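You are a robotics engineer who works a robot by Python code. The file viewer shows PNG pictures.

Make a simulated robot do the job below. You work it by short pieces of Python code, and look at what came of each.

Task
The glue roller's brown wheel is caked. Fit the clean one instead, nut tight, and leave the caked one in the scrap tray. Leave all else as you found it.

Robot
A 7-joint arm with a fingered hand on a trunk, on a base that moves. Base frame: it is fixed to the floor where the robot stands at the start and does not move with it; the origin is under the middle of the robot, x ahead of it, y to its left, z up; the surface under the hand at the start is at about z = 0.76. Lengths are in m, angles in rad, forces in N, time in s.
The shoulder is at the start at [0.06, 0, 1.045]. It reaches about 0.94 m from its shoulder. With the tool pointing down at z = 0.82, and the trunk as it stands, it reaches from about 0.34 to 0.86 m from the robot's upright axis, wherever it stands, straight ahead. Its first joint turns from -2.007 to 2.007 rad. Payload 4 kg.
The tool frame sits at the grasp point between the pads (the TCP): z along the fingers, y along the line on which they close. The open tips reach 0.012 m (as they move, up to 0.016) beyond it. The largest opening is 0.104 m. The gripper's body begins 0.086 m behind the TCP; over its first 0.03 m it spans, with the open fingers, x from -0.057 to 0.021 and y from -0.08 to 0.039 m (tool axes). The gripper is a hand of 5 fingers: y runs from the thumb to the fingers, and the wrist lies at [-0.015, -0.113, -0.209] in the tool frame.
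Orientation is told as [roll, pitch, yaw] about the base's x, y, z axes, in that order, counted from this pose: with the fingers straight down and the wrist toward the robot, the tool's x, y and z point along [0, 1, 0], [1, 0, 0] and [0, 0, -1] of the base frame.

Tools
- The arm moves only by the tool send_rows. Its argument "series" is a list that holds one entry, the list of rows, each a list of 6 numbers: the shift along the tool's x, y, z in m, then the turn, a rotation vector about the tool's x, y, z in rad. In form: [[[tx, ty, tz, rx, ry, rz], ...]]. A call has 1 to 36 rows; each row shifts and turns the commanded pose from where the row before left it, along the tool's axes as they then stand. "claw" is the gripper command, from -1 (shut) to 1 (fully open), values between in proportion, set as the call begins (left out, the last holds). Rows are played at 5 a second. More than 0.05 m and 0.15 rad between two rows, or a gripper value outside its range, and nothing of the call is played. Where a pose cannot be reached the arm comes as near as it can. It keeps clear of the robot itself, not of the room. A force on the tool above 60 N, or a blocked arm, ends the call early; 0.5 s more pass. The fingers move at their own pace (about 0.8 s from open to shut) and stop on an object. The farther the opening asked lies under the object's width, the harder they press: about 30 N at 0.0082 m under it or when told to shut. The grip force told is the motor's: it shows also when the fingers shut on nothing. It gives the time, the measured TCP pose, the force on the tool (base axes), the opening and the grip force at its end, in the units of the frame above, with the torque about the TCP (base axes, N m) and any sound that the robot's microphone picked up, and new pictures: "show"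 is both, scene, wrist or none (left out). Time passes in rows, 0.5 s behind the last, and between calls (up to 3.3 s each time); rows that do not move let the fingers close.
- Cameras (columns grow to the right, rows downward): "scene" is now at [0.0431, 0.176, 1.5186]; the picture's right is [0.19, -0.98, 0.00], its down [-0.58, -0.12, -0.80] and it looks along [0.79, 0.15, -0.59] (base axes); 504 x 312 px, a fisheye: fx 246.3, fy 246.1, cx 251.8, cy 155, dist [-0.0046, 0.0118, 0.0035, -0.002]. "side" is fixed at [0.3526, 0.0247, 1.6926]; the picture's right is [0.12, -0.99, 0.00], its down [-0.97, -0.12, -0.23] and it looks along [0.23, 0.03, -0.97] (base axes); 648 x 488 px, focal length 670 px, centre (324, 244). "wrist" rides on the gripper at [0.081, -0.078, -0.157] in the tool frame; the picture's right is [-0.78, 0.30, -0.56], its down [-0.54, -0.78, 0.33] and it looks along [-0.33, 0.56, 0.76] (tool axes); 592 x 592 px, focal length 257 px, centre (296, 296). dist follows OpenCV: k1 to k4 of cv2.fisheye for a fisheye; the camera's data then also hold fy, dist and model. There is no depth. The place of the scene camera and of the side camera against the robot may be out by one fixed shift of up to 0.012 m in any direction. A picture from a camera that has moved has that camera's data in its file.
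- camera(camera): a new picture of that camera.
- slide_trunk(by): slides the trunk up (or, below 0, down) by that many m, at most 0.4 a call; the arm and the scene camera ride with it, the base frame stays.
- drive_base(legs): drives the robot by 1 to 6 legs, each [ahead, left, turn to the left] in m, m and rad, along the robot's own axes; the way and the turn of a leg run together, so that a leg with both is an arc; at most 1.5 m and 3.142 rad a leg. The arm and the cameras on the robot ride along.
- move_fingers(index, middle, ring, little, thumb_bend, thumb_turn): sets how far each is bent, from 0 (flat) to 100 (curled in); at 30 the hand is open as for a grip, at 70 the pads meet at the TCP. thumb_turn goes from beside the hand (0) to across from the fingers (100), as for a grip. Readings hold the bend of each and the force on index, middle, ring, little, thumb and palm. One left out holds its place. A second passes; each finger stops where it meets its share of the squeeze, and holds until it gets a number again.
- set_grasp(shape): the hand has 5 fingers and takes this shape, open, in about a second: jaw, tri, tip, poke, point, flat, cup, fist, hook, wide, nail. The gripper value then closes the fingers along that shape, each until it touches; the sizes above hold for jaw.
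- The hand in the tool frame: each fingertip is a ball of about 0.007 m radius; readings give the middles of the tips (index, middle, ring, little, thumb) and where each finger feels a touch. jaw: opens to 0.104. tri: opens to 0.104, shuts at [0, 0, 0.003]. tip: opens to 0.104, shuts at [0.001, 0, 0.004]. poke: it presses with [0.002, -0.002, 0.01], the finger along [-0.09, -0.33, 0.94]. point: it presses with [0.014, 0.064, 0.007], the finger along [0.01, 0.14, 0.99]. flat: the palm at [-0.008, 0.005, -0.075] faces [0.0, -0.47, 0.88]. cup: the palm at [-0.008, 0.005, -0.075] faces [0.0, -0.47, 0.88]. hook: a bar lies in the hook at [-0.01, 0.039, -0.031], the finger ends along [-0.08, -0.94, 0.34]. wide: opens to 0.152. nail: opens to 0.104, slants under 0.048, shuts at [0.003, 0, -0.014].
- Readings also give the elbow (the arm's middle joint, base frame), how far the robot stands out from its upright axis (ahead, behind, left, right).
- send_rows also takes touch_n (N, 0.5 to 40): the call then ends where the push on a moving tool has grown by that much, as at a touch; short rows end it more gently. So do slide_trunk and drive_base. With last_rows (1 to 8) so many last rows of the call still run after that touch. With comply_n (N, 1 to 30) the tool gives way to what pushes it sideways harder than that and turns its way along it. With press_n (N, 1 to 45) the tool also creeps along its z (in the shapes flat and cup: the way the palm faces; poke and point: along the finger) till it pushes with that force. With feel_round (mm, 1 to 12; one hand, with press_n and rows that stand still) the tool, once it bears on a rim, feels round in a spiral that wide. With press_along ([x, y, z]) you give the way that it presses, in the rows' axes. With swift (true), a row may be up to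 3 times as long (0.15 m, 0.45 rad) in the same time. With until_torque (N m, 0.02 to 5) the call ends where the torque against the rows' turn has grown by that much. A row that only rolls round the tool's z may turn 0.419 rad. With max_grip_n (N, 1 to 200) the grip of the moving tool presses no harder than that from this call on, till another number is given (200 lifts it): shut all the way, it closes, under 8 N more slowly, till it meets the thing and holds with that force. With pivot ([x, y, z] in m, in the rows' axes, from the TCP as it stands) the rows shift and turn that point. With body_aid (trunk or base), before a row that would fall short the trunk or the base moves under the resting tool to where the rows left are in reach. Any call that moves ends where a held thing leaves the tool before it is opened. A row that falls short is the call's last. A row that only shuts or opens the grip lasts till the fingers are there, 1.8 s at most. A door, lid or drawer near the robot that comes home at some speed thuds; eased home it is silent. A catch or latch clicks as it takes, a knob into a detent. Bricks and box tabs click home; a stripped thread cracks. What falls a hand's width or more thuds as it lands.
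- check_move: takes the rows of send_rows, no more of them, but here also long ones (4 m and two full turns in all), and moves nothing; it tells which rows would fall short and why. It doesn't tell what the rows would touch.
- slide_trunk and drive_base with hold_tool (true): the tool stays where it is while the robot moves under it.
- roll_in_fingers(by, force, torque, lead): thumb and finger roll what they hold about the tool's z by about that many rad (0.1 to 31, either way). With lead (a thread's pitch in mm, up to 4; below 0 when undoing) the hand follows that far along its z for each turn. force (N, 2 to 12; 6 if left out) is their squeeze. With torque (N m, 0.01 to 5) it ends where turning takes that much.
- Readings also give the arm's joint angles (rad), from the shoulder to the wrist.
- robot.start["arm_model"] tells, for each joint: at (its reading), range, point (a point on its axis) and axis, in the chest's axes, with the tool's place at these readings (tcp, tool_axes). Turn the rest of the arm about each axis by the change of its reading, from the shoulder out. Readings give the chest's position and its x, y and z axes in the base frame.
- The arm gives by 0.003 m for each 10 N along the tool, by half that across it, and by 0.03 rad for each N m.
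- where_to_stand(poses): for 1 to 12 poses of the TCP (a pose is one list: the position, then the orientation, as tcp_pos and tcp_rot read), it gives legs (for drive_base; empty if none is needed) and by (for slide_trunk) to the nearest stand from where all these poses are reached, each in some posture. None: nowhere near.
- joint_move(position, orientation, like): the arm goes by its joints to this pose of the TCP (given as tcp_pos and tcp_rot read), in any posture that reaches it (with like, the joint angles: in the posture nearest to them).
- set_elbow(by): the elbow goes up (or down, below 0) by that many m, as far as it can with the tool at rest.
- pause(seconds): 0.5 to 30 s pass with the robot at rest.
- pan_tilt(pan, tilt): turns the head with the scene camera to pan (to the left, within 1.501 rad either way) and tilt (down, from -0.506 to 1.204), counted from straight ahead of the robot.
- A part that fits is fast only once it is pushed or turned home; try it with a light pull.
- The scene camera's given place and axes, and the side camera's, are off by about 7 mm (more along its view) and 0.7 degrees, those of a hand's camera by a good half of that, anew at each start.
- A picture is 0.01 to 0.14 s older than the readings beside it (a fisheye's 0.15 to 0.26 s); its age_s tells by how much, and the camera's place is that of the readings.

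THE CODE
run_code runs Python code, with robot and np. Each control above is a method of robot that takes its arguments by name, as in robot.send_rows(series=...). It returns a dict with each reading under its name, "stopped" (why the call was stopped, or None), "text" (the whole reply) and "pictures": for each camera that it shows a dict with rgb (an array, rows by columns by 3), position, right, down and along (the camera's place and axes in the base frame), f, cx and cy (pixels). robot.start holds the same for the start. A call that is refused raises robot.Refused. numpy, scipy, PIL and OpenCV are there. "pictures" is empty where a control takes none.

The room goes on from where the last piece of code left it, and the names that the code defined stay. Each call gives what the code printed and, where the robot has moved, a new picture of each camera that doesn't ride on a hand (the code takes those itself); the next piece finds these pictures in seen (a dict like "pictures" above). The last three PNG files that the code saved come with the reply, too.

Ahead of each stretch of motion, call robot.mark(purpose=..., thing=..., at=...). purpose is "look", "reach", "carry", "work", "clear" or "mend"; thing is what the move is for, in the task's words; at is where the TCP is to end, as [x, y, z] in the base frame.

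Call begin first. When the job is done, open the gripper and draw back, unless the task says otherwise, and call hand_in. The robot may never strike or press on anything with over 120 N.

Request:
begin()

```text
The code runs in /workdir/runs/start0.
clock: 0.0
tcp_pos: [0.5119, 0.4254, 1.0343]
tcp_rot: [0.001, -0.001, 0.001]
contact_force: [-0.7, 0.5, -0.2]
torque: [-0.02, -0.01, 0.03]
finger_gap: 0.1034
gripper_force: 0.1
shape: jaw
bend: [30.0, 30.0, 30.0, 30.0, 30.0, 97.0]
finger forces: [0.0, 0.0, 0.1, 0.0, 0.0, 0.1]
fingertips: [[0.0064, 0.0581, 0.003], [-0.0113, 0.0592, 0.0048], [-0.0284, 0.0594, 0.0003], [-0.0422, 0.057, -0.02], [-0.0002, -0.0588, 0.0021]]
joint angles: [-1.318, 0.679, -0.737, 1.257, -0.019, 0.867, 0.82]
elbow: [0.1152, 0.2116, 1.319]
trunk travel left (down, up): [-0.625, 0.365]
robot x, y, heading: [-0.0005, -0.0007, -0.002]
stands out: [0.588, 0.276, 0.469, 0.276]
chest position: [0.0015, 0.0019, 1.0459]
chest axes: [[1.0, 0.0, -0.001], [0.0, 1.0, -0.0022], [0.001, 0.0022, 1.0]]
head pan, tilt: [0.192, 0.635]
at 0 s; pictures: scene, side
```

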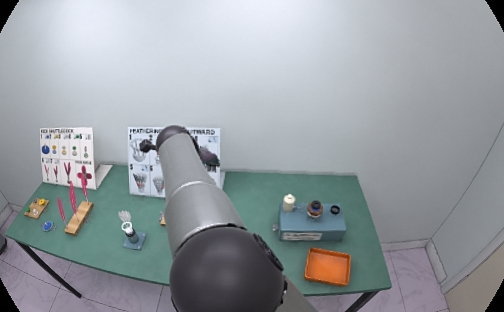

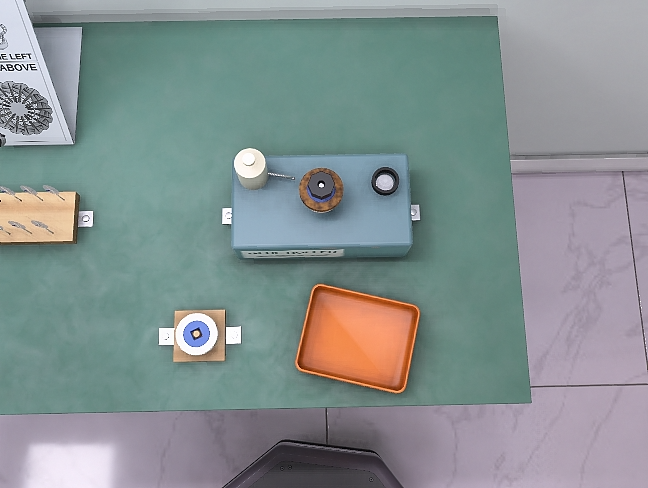

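```python
from PIL import Image
import cv2
print(robot.start.keys())
for k,v in robot.start.items():
    if k not in ('pictures','text'): print(k, v)
for n,p in robot.start['pictures'].items():
    print(n,{k:v for k,v in p.items() if k!='rgb'})
def crop(p,box,s,name):
    im=Image.fromarray(p['rgb']).crop(box)
    im=im.resize((im.width*s,im.height*s),Image.LANCZOS); im.save(name)
P0=robot.start['pictures']
crop(P0['side'],(210,130,430,280),5,'a.png')
crop(P0['side'],(140,290,260,380),8,'b.png')
crop(P0['scene'],(255,175,375,295),8,'c.png')
```

```text
dict_keys(['stopped', 'text', 'clock', 'tcp_pos', 'tcp_rot', 'contact_force', 'torque', 'finger_gap', 'gripper_force', 'shape', 'bend', 'finger forces', 'fingertips', 'joint angles', 'elbow', 'trunk travel left (down, up)', 'robot x, y, heading', 'stands out', 'chest position', 'chest axes', 'head pan, tilt', 'pictures', 'arm_model'])
stopped None
clock 0.0
tcp_pos [0.5119, 0.4254, 1.0343]
tcp_rot [0.001, -0.001, 0.001]
contact_force [-0.7, 0.5, -0.2]
torque [-0.02, -0.01, 0.03]
finger_gap 0.1034
gripper_force 0.1
shape jaw
bend [30.0, 30.0, 30.0, 30.0, 30.0, 97.0]
finger forces [0.0, 0.0, 0.1, 0.0, 0.0, 0.1]
fingertips [[0.0064, 0.0581, 0.003], [-0.0113, 0.0592, 0.0048], [-0.0284, 0.0594, 0.0003], [-0.0422, 0.057, -0.02], [-0.0002, -0.0588, 0.0021]]
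joint angles [-1.318, 0.679, -0.737, 1.257, -0.019, 0.867, 0.82]
elbow [0.1152, 0.2116, 1.319]
trunk travel left (down, up) [-0.625, 0.365]
robot x, y, heading [-0.0005, -0.0007, -0.002]
stands out [0.588, 0.276, 0.469, 0.276]
chest position [0.0015, 0.0019, 1.0459]
chest axes [[1.0, 0.0, -0.001], [0.0, 1.0, -0.0022], [0.001, 0.0022, 1.0]]
head pan, tilt [0.192, 0.635]
arm_model {'at': [-1.3172, 0.67876, -0.7374, 1.25699, -0.0199, 0.86691, 0.81961], 'range': [[-1.95477, 1.95477], [-0.31416, 2.70526], [-2.56563, 2.56563], [0.03491, 2.6529], [-2.86234, 2.86234], [-2.00713, 2.00713], [-3.00197, 3.00197]], 'point': [[0.0591, -0.002, -0.0998], [0.059, -0.0023, 0.0002], [0.0754, 0.0614, 0.082], [0.1138, 0.2099, 0.2731], [0.2041, 0.2724, 0.2507], [0.3957, 0.4052, 0.2032], [0.438, 0.4054, 0.1474]], 'axis': [[0.001, 0.0022, -1.0], [-0.968, 0.2509, -0.0004], [0.1568, 0.6061, 0.7798], [-0.5848, 0.6932, -0.4212], [0.8054, 0.5581, -0.1998], [-0.5828, 0.684, -0.4387], [0.6037, 0.003, -0.7972]], 'slides': [False, False, False, False, False, False, False], 'tcp': [0.5097, 0.421, -0.0057], 'tool_axes': [[-0.0002, 1.0, 0.0036], [1.0, 0.0002, 0.0023], [0.0023, 0.0036, -1.0]]}
scene {'position': array([0.0431, 0.176 , 1.5186]), 'right': array([ 0.1915, -0.9815,  0.0019]), 'down': array([-0.5827, -0.1153, -0.8045]), 'along': array([ 0.7898,  0.153 , -0.5939]), 'f': 246.3, 'cx': 251.8, 'cy': 155.0, 'fy': 246.1, 'dist': array([-0.0046,  0.0118,  0.0035, -0.002 ]), 'model': 'fisheye', 'age_s': 0.198}
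wrist {'position': array([0.4343, 0.5066, 1.1935]), 'right': array([ 0.2958, -0.7761,  0.557 ]), 'down': array([-0.7771, -0.5346, -0.3322]), 'along': array([ 0.5555, -0.3346, -0.7612]), 'f': 256.6, 'cx': 296.0, 'cy': 296.0, 'age_s': 0.101}
side {'position': array([0.3526, 0.0247, 1.6926]), 'right': array([ 0.1209, -0.9927,  0.    ]), 'down': array([-0.9668, -0.1178, -0.2268]), 'along': array([ 0.2252,  0.0274, -0.9739]), 'f': 670.4, 'cx': 324.0, 'cy': 244.0, 'age_s': 0.085}
at 0 s; pictures: a.png, b.png, c.png
```

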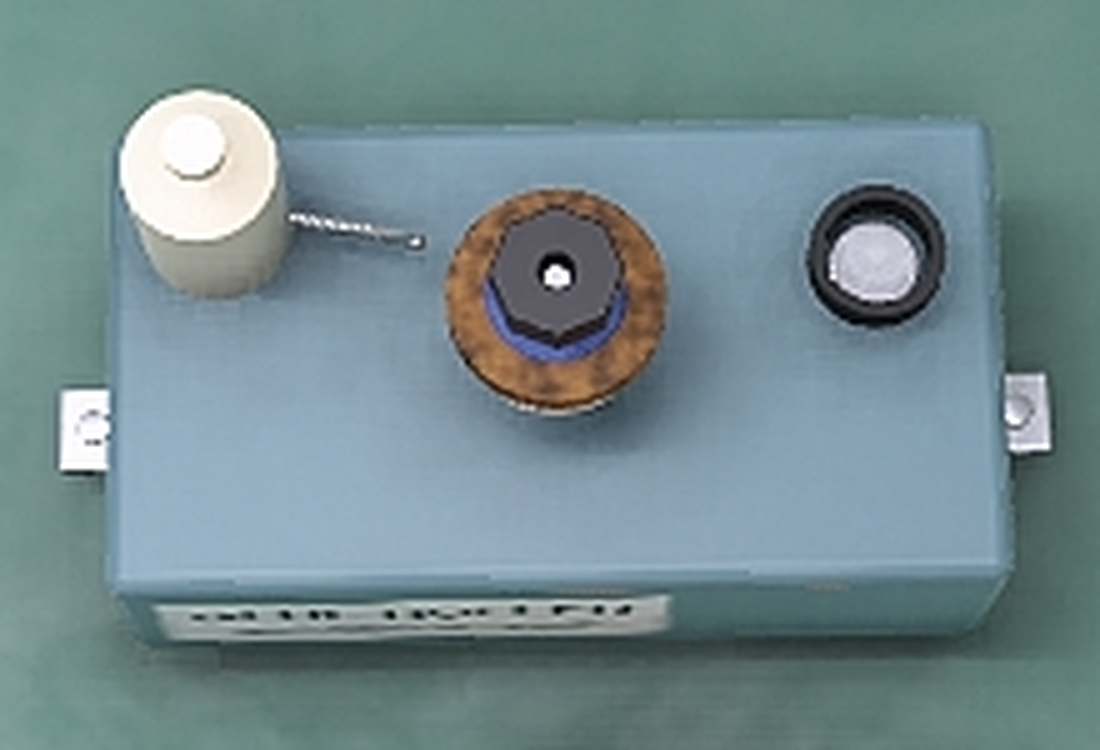

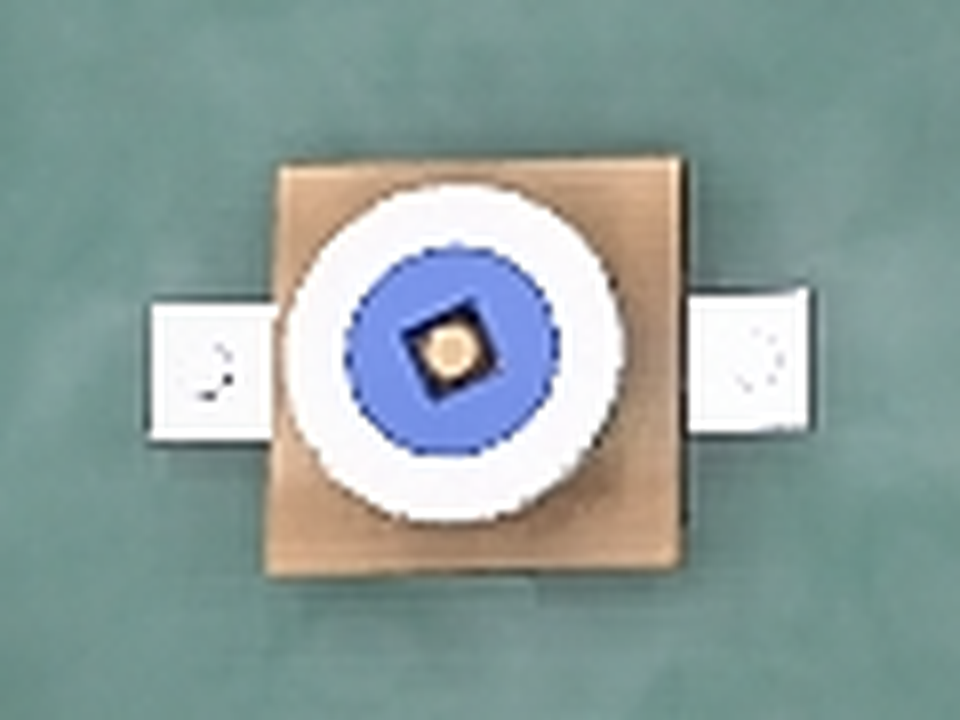

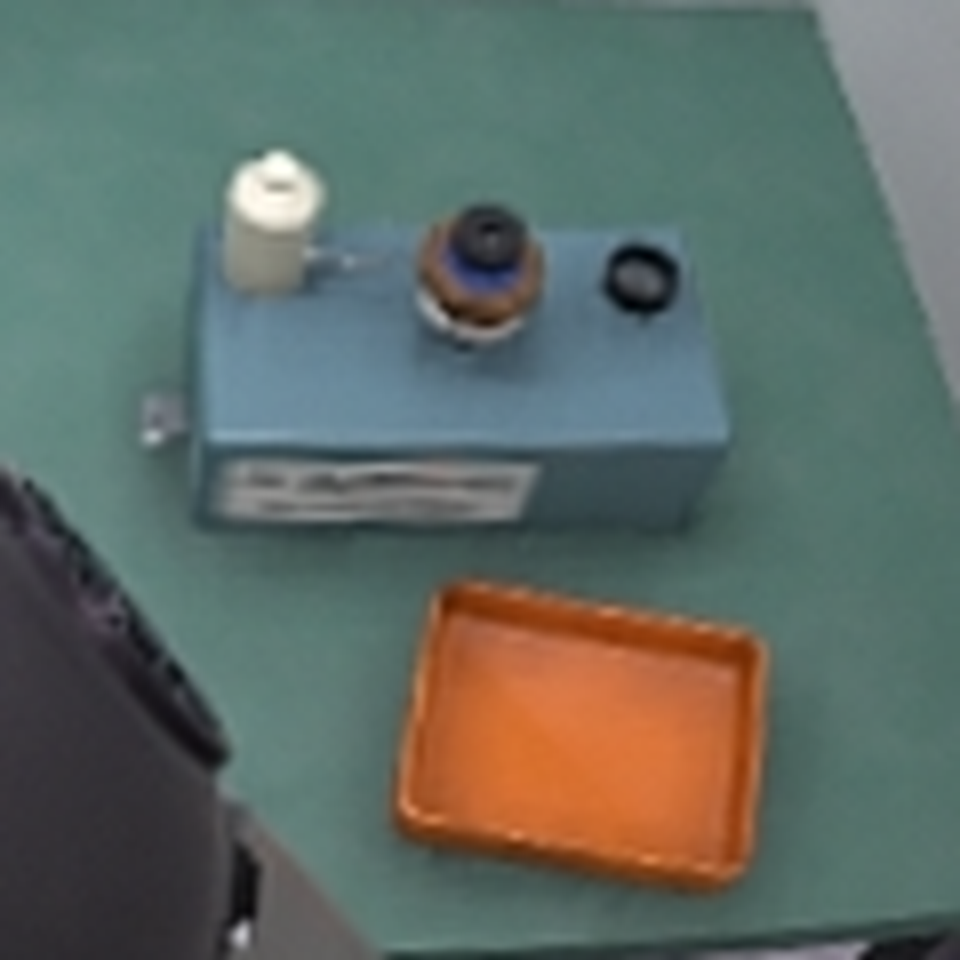

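```python
Image.fromarray(P0['wrist']['rgb']).resize((1184,1184),Image.LANCZOS).save('a.png')
def avgcam(name,n=8):
    ps=[robot.camera(camera=name)['pictures'][name] for _ in range(n)]
    p=dict(ps[-1]); p['rgb']=np.mean([q['rgb'].astype(float) for q in ps],0).round().astype(np.uint8); return p
S0=avgcam('side'); C0=avgcam('scene')
crop(S0,(225,235,365,270),9,'b.png')
crop(C0,(268,185,358,250),12,'c.png')
def ray(p,u,v):
    if p.get('model')=='fisheye':
        K=np.array([[p['f'],0,p['cx']],[0,p['fy'],p['cy']],[0,0,1]])
        x,y=cv2.fisheye.undistortPoints(np.array([[[u,v]]],float),K,np.array(p['dist']))[0,0]
    else: x,y=(u-p['cx'])/p['f'],(v-p['cy'])/p['f']
    d=x*np.array(p['right'])+y*np.array(p['down'])+np.array(p['along'])
    return np.array(p['position']),d/np.linalg.norm(d)
def atz(p,u,v,z):
    o,d=ray(p,u,v); return o+d*(z-o[2])/d[2]
def tri(*obs):
    A=np.zeros((3,3));b=np.zeros(3);rs=[ray(*o) for o in obs]
    for o,d in rs:
        M=np.eye(3)-np.outer(d,d);A+=M;b+=M@o
    X=np.linalg.solve(A,b)
    return X.round(4),[round(float(np.linalg.norm(np.cross(X-o,d))),4) for o,d in rs]
def proj(p,X):
    d=np.array(X)-p['position']; c=np.array([d@p['right'],d@p['down'],d@p['along']])
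    if p.get('model')=='fisheye':
        K=np.array([[p['f'],0,p['cx']],[0,p['fy'],p['cy']],[0,0,1]])
        return cv2.fisheye.distortPoints(np.array([[c[:2]/c[2]]]),K,np.array(p['dist']))[0,0]
    return np.array([p['cx']+p['f']*c[0]/c[2],p['cy']+p['f']*c[1]/c[2]])
s=lambda x,y:(S0,210+x/5-.5,130+y/5-.5)
c=lambda x,y:(C0,255+x/8-.5,175+y/8-.5)
print('nut',tri(s(556,272),c(490,230)))
print('bottle',tri(s(193,145),c(280,165)))
print('ring',tri(s(876,254),c(642,273)))
print('box fl',tri(s(112,582),c(205,438)))
print('box fr',tri(s(1008,565),c(728,436)))
print('box br',tri(s(988,122),c(684,232)))
print('box bottom fr',tri(s(975,632),c(690,530)))
print('tray',tri((S0,316,285),c(445,582)),tri((S0,420,307),c(768,635)),tri((S0,404,392),c(745,875)),tri((S0,296,368),c(398,815)))
print('table corner',tri((S0,497,16),c(815,12)))
print(atz(S0,196,333,0.79))
```

```text
nut (array([0.6048, 0.065 , 0.9272]), [0.0063, 0.0063])
bottle (array([0.6247, 0.1552, 0.9306]), [0.0059, 0.0059])
ring (array([ 0.6356, -0.0133,  0.8781]), [0.0063, 0.0063])
box fl (array([0.5303, 0.1701, 0.8616]), [0.0062, 0.0062])
box fr (array([ 0.5642, -0.0553,  0.8574]), [0.0075, 0.0075])
box br (array([ 0.6818, -0.0403,  0.8595]), [0.0059, 0.0059])
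box bottom fr (array([ 0.5605, -0.0556,  0.7911]), [0.0069, 0.0069])
tray (array([0.501 , 0.0603, 0.8192]), [0.0077, 0.0077]) (array([ 0.4885, -0.0795,  0.8197]), [0.0068, 0.0068]) (array([ 0.3786, -0.0689,  0.8111]), [0.008, 0.008]) (array([0.3911, 0.0725, 0.8157]), [0.0077, 0.0077])
table corner (array([ 0.9467, -0.1615,  0.7856]), [0.0051, 0.0051])
[0.4189166  0.20566629 0.79      ]
at 0 s; pictures: a.png, b.png, c.png
```

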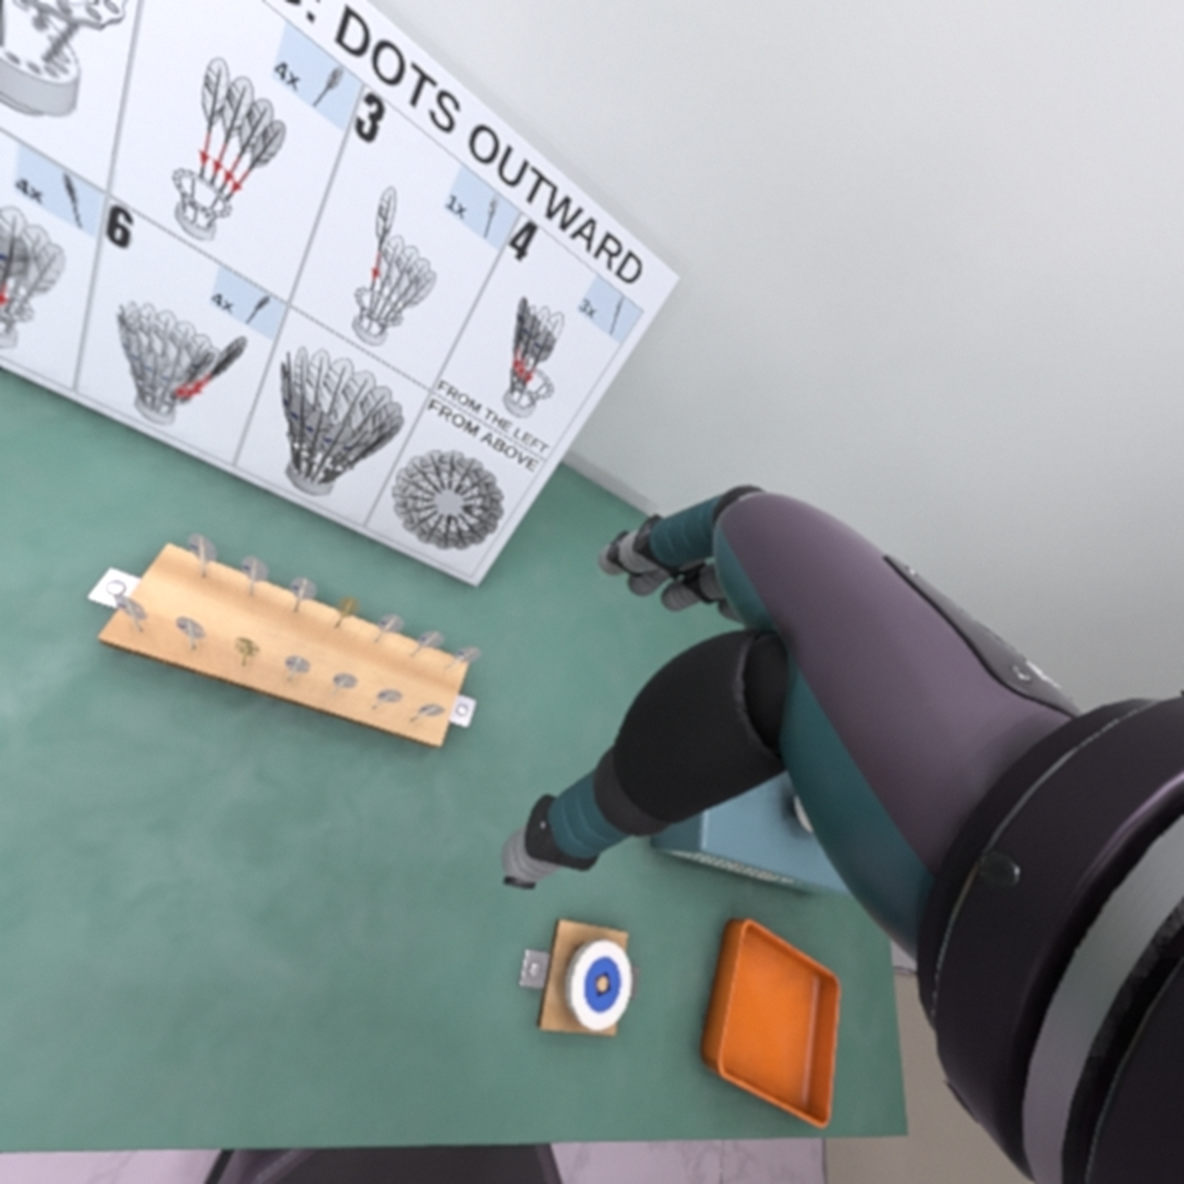

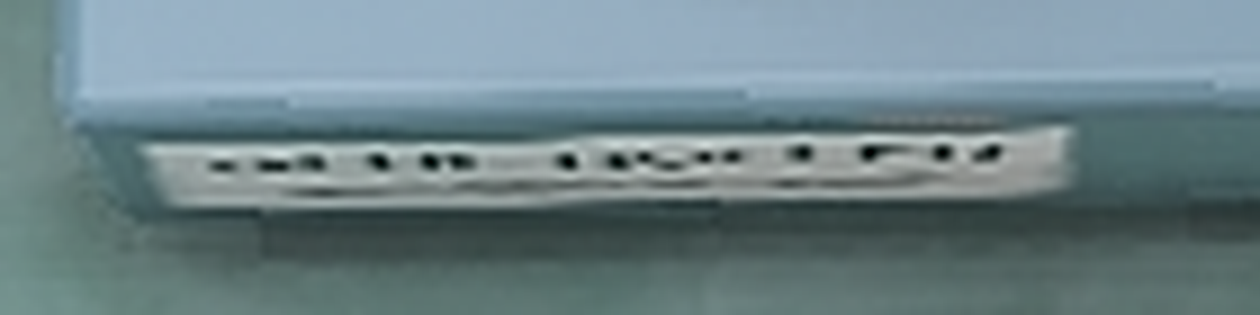

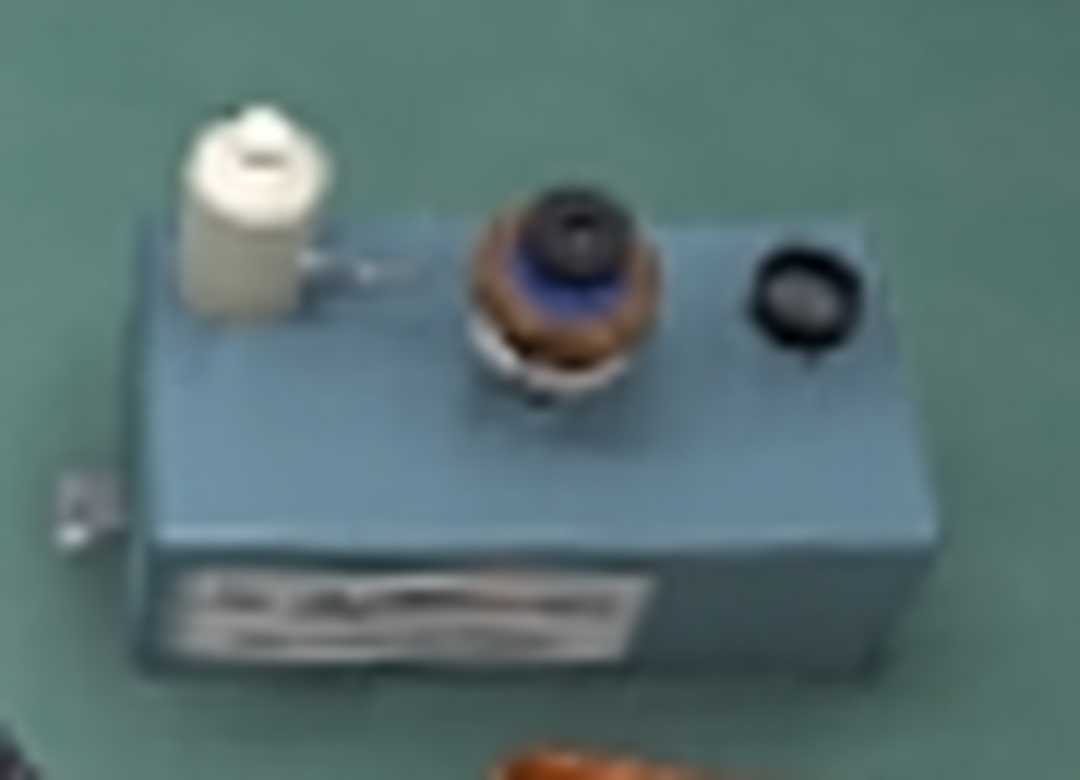

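```python
W0=avgcam('wrist')
crop(W0,(250,380,470,580),5,'a.png')
crop(S0,(150,270,430,410),4,'b.png')
crop(C0,(0,110,400,312),3,'c.png')
```

```text
at 0 s; pictures: a.png, b.png, c.png
```

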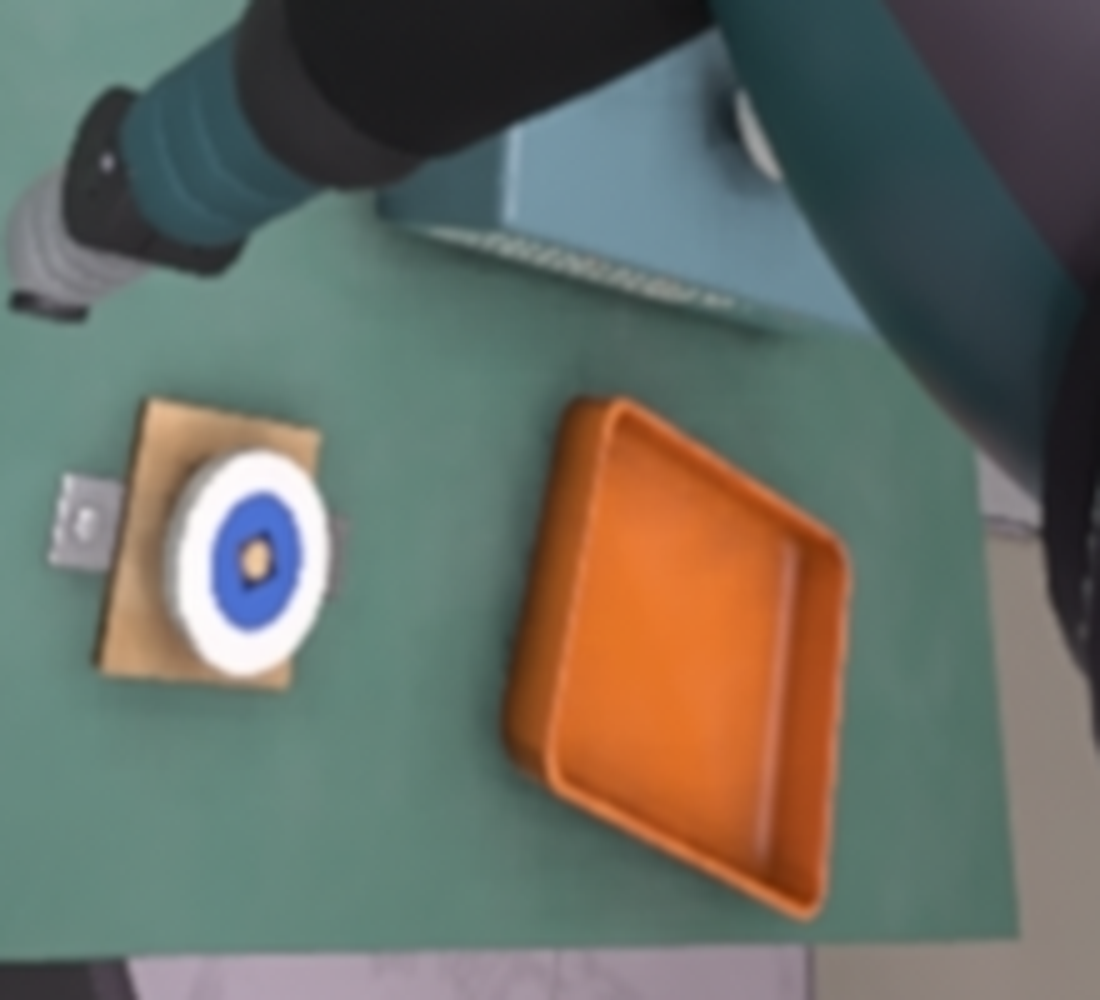

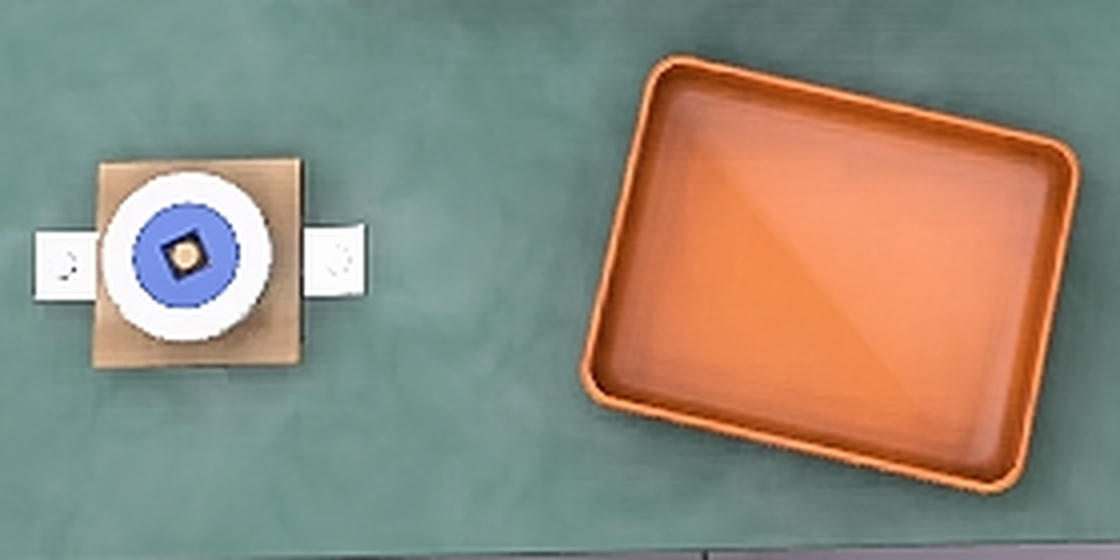

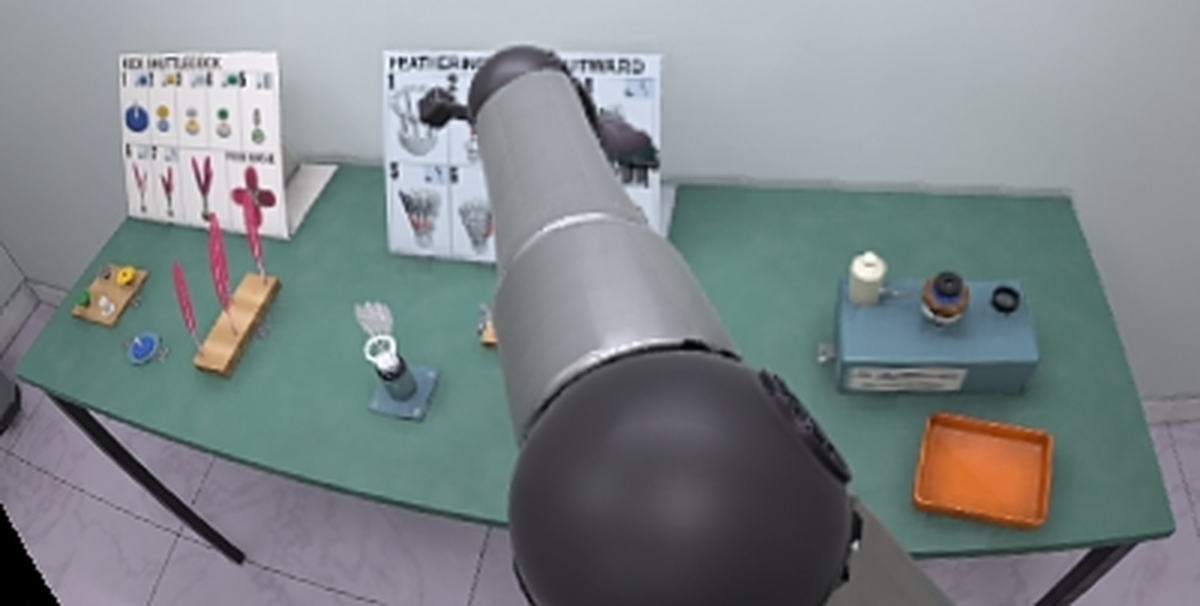

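```python
w=lambda x,y:(W0,250+x/5-.5,380+y/5-.5)
s4=lambda x,y:(S0,150+x/4-.5,270+y/4-.5)
print('clean',tri(w(256,560),s4(186,256)))
print('stand corners',tri(w(150,398),s4(100,161)),tri(w(320,432),s4(301,158)),tri(w(290,686),s4(299,362)),tri(w(100,672),s4(94,366)))
print('tray',tri(w(618,402),s4(668,60)),tri(w(846,552),s4(1072,152)),tri(w(810,914),s4(1008,486)),tri(w(555,788),s4(589,392)))
print('table corner',tri(w(1018,937),(S0,531,402.5)))
print('box fl',tri(w(507,224),s(112,582)))
print('feather block',tri((W0,441/2,745/2),(S0,76,241)),tri((W0,477/2,585/2),(S0,74,144)))
```

```text
clean (array([0.42  , 0.2049, 0.7925]), [0.0019, 0.0019])
stand corners (array([0.4503, 0.2444, 0.7698]), [0.0019, 0.0019]) (array([0.4596, 0.1753, 0.7717]), [0.002, 0.002]) (array([0.391, 0.165, 0.772]), [0.0022, 0.0022]) (array([0.3808, 0.2342, 0.7699]), [0.0016, 0.0016])
tray (array([0.5059, 0.0534, 0.7914]), [0.0023, 0.0023]) (array([ 0.4906, -0.0855,  0.7951]), [0.0023, 0.0023]) (array([ 0.3777, -0.0751,  0.7918]), [0.0012, 0.0012]) (array([0.3907, 0.0653, 0.7943]), [0.0008, 0.0008])
table corner (array([ 0.3856, -0.2519,  0.7677]), [0.0024, 0.0024])
box fl (array([0.5345, 0.1683, 0.8373]), [0.0012, 0.0012])
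feather block (array([0.5291, 0.3979, 0.7745]), [0.0021, 0.0021]) (array([0.6723, 0.4326, 0.7707]), [0.0016, 0.0016])
at 0 s; pictures: none, as the robot has not moved
```

```python
from scipy.spatial.transform import Rotation as Ro, Slerp
from PIL import ImageDraw
R0=np.array([[0,1,0],[1,0,0],[0,0,-1.]])
def RM(rpy): return Ro.from_euler('xyz',rpy).as_matrix()@R0
last=robot.start
Rs=RM(last['tcp_rot']); ps=np.array(last['tcp_pos'])
camp=Rs.T@(W0['position']-ps); camR=Rs.T@np.array([W0['right'],W0['down'],W0['along']]).T
print(camp,camR)
def wcam(pos,rpy):
    R=RM(rpy);A=R@camR
    return dict(position=np.array(pos)+R@camp,right=A[:,0],down=A[:,1],along=A[:,2],f=256.6,cx=296.,cy=296.)
fl=atz(*s(112,582),0.837); fr=atz(*s(1008,565),0.837); br=atz(*s(988,122),0.837)
print(fl,fr,br)
nut=atz(*s(556,272),0.903); ring=atz(*s(876,254),0.853); bot=atz(*s(193,145),0.907); print(nut,ring,bot)
e=(fr-fl)/np.linalg.norm(fr-fl)
lab=[fl+e*a+np.array([0,0,b]) for a,b in [(0.01,-0.015),(0.145,-0.015),(0.145,-0.06),(0.01,-0.06)]]
cands=[((0.47,0.16,0.95),(0,0,0)),((0.50,0.14,0.93),(0,-0.3,0)),((0.52,0.12,0.92),(0,-0.5,0)),((0.48,0.08,0.93),(0,-0.3,0))]
out=Image.new('RGB',(1184,1184))
for i,(p,r) in enumerate(cands):
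    cm=wcam(p,r); im=Image.fromarray(W0['rgb']); d=ImageDraw.Draw(im)
    d.polygon([tuple(proj(cm,X)) for X in lab],outline='red')
    for X,col in((nut,'yellow'),(ring,'blue'),(bot,'white')):
        u=proj(cm,X); d.ellipse([u[0]-6,u[1]-6,u[0]+6,u[1]+6],outline=col,width=2)
    out.paste(im,(592*(i%2),592*(i//2)))
out.save('a.png')
```

```text
[ 0.0814368  -0.07735952 -0.15919608] [[-0.77583832 -0.53415379 -0.33591692]
 [ 0.2955806  -0.77796602  0.55440364]
 [-0.55748081  0.33088821  0.76141925]]
[0.53332661 0.16819563 0.837     ] [ 0.56625623 -0.06435061  0.837     ] [ 0.68826866 -0.04768896  0.837     ]
[0.61035193 0.0601794  0.903     ] [ 0.64177643 -0.02051673  0.853     ] [0.63094573 0.15340318 0.907     ]
at 0 s; pictures: a.png
```

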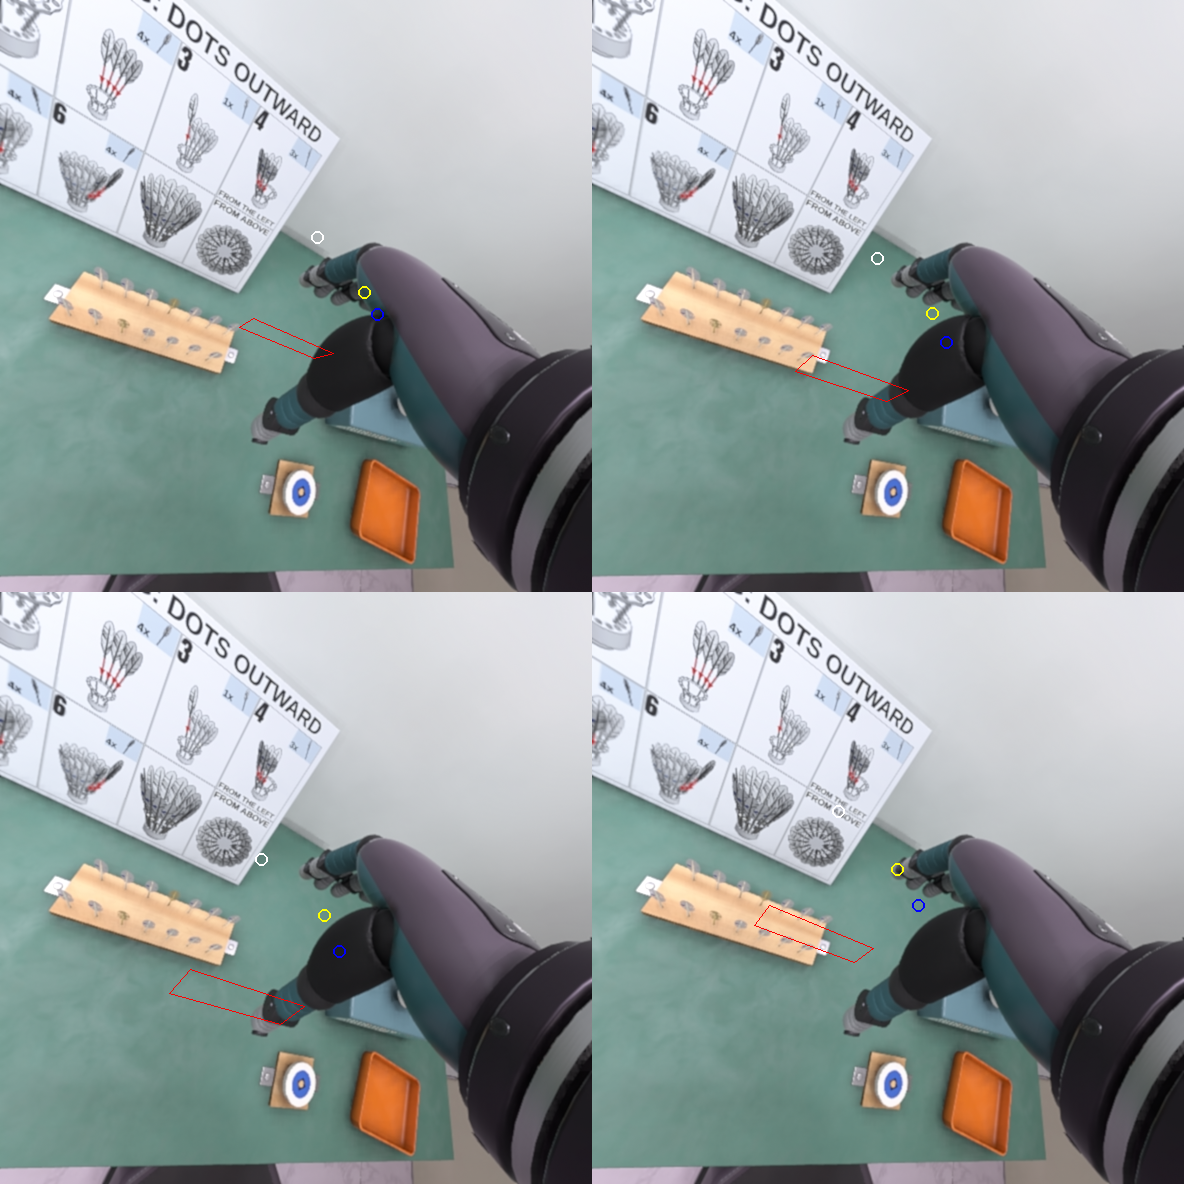

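```python
def show(r,keys=('clock','stopped','tcp_pos','tcp_rot','contact_force','torque','finger_gap','gripper_force','finger forces')):
    print({k:r.get(k) for k in keys})
def mkrows(p0,Ra,wps,step=0.035,astep=0.12,ease=True):
    # smooth path through waypoints [(pos,rpy),...]
    from scipy.interpolate import PchipInterpolator, CubicSpline
    P=[np.array(p0,float)]+[np.array(w[0],float) for w in wps]
    Rl=[Ra]+[RM(w[1]) for w in wps]
    rv=[Ro.from_matrix(R@Ra.T).as_rotvec() for R in Rl]
    seg=[max(np.linalg.norm(P[i+1]-P[i])/step,np.linalg.norm(rv[i+1]-rv[i])/astep,1e-3) for i in range(len(wps))]
    T=np.r_[0,np.cumsum(seg)]
    f=PchipInterpolator(T,np.c_[np.array(P),np.array(rv)])
    n=max(1,int(np.ceil(T[-1]*(1.25 if ease else 1))))
    while True:
        u=np.linspace(0,1,n+1)
        if ease and n>3: u=0.5*u+0.5*(3*u**2-2*u**3)
        Q=f(u*T[-1]); rows=[]
        for a,b in zip(Q[:-1],Q[1:]):
            A=Ro.from_rotvec(a[3:]).as_matrix()@Ra; B=Ro.from_rotvec(b[3:]).as_matrix()@Ra
            rows.append(list(A.T@(b[:3]-a[:3]))+list(Ro.from_matrix(A.T@B).as_rotvec()))
        rr=np.array(rows)
        if np.linalg.norm(rr[:,:3],axis=1).max()<0.049 and np.linalg.norm(rr[:,3:],axis=1).max()<0.148: break
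        n+=1
    return [[float(x) for x in r] for r in rows]
def cur(): return np.array(last['tcp_pos']),RM(last['tcp_rot'])
def go(wps,step=0.035,astep=0.12,ease=True,**kw):
    global last
    rows=mkrows(*cur(),wps,step,astep,ease)
    last=robot.send_rows(series=[rows],**kw); show(last); return last
def chk(wps,**kw):
    print(robot.check_move(series=[mkrows(*cur(),wps,**kw)])['text'])
chk([((0.50,0.075,0.928),(0,-0.38,0)),((0.61,0.06,0.94),(0,0,0)),((0.61,0.06,0.895),(0,0,0))])
```

```text
every row is in reach
fingertips at the last pose, as now bent (base frame): [[0.667, 0.065, 0.895], [0.668, 0.048, 0.894], [0.668, 0.031, 0.898], [0.666, 0.016, 0.917], [0.55, 0.059, 0.896]]
at 0 s; pictures: scene, side
```

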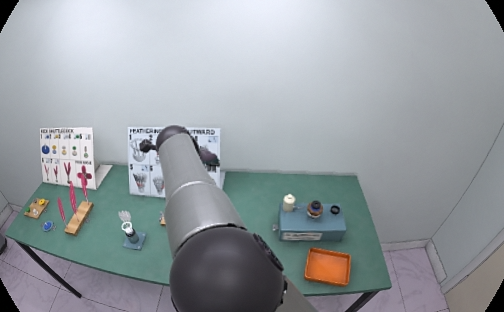

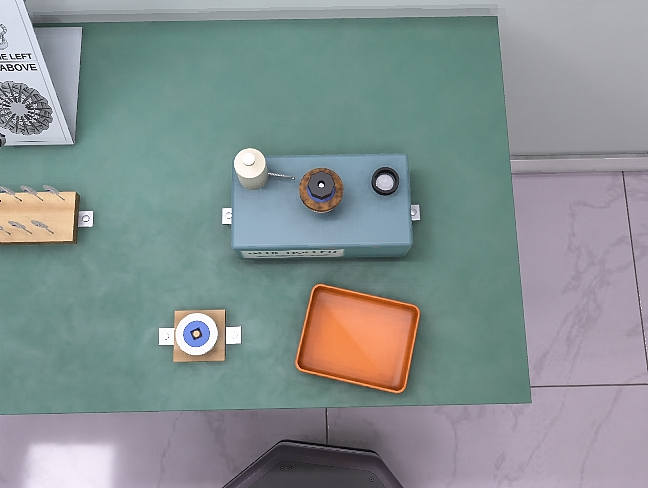

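```python
robot.mark(purpose="reach",thing="nut of the glue roller",at=[0.50,0.075,0.93])
go([((0.50,0.075,0.93),(0,-0.38,0))])
W1=avgcam('wrist',12)
Image.fromarray(W1['rgb']).resize((1184,1184),Image.LANCZOS).save('a.png')
crop(W1,(150,300,300,400),8,'b.png')
crop(W1,(230,220,380,360),8,'c.png')
```

```text
{'clock': 4.0, 'stopped': None, 'tcp_pos': [0.4985, 0.0742, 0.9341], 'tcp_rot': [0.0, -0.376, -0.004], 'contact_force': [-0.1, -0.1, 0.3], 'torque': [0.02, -0.03, 0.05], 'finger_gap': 0.1037, 'gripper_force': 0.0, 'finger forces': [0.0, 0.0, 0.0, 0.0, 0.0, 0.0]}
at 4 s; pictures: scene, side, a.png, b.png, c.png
```

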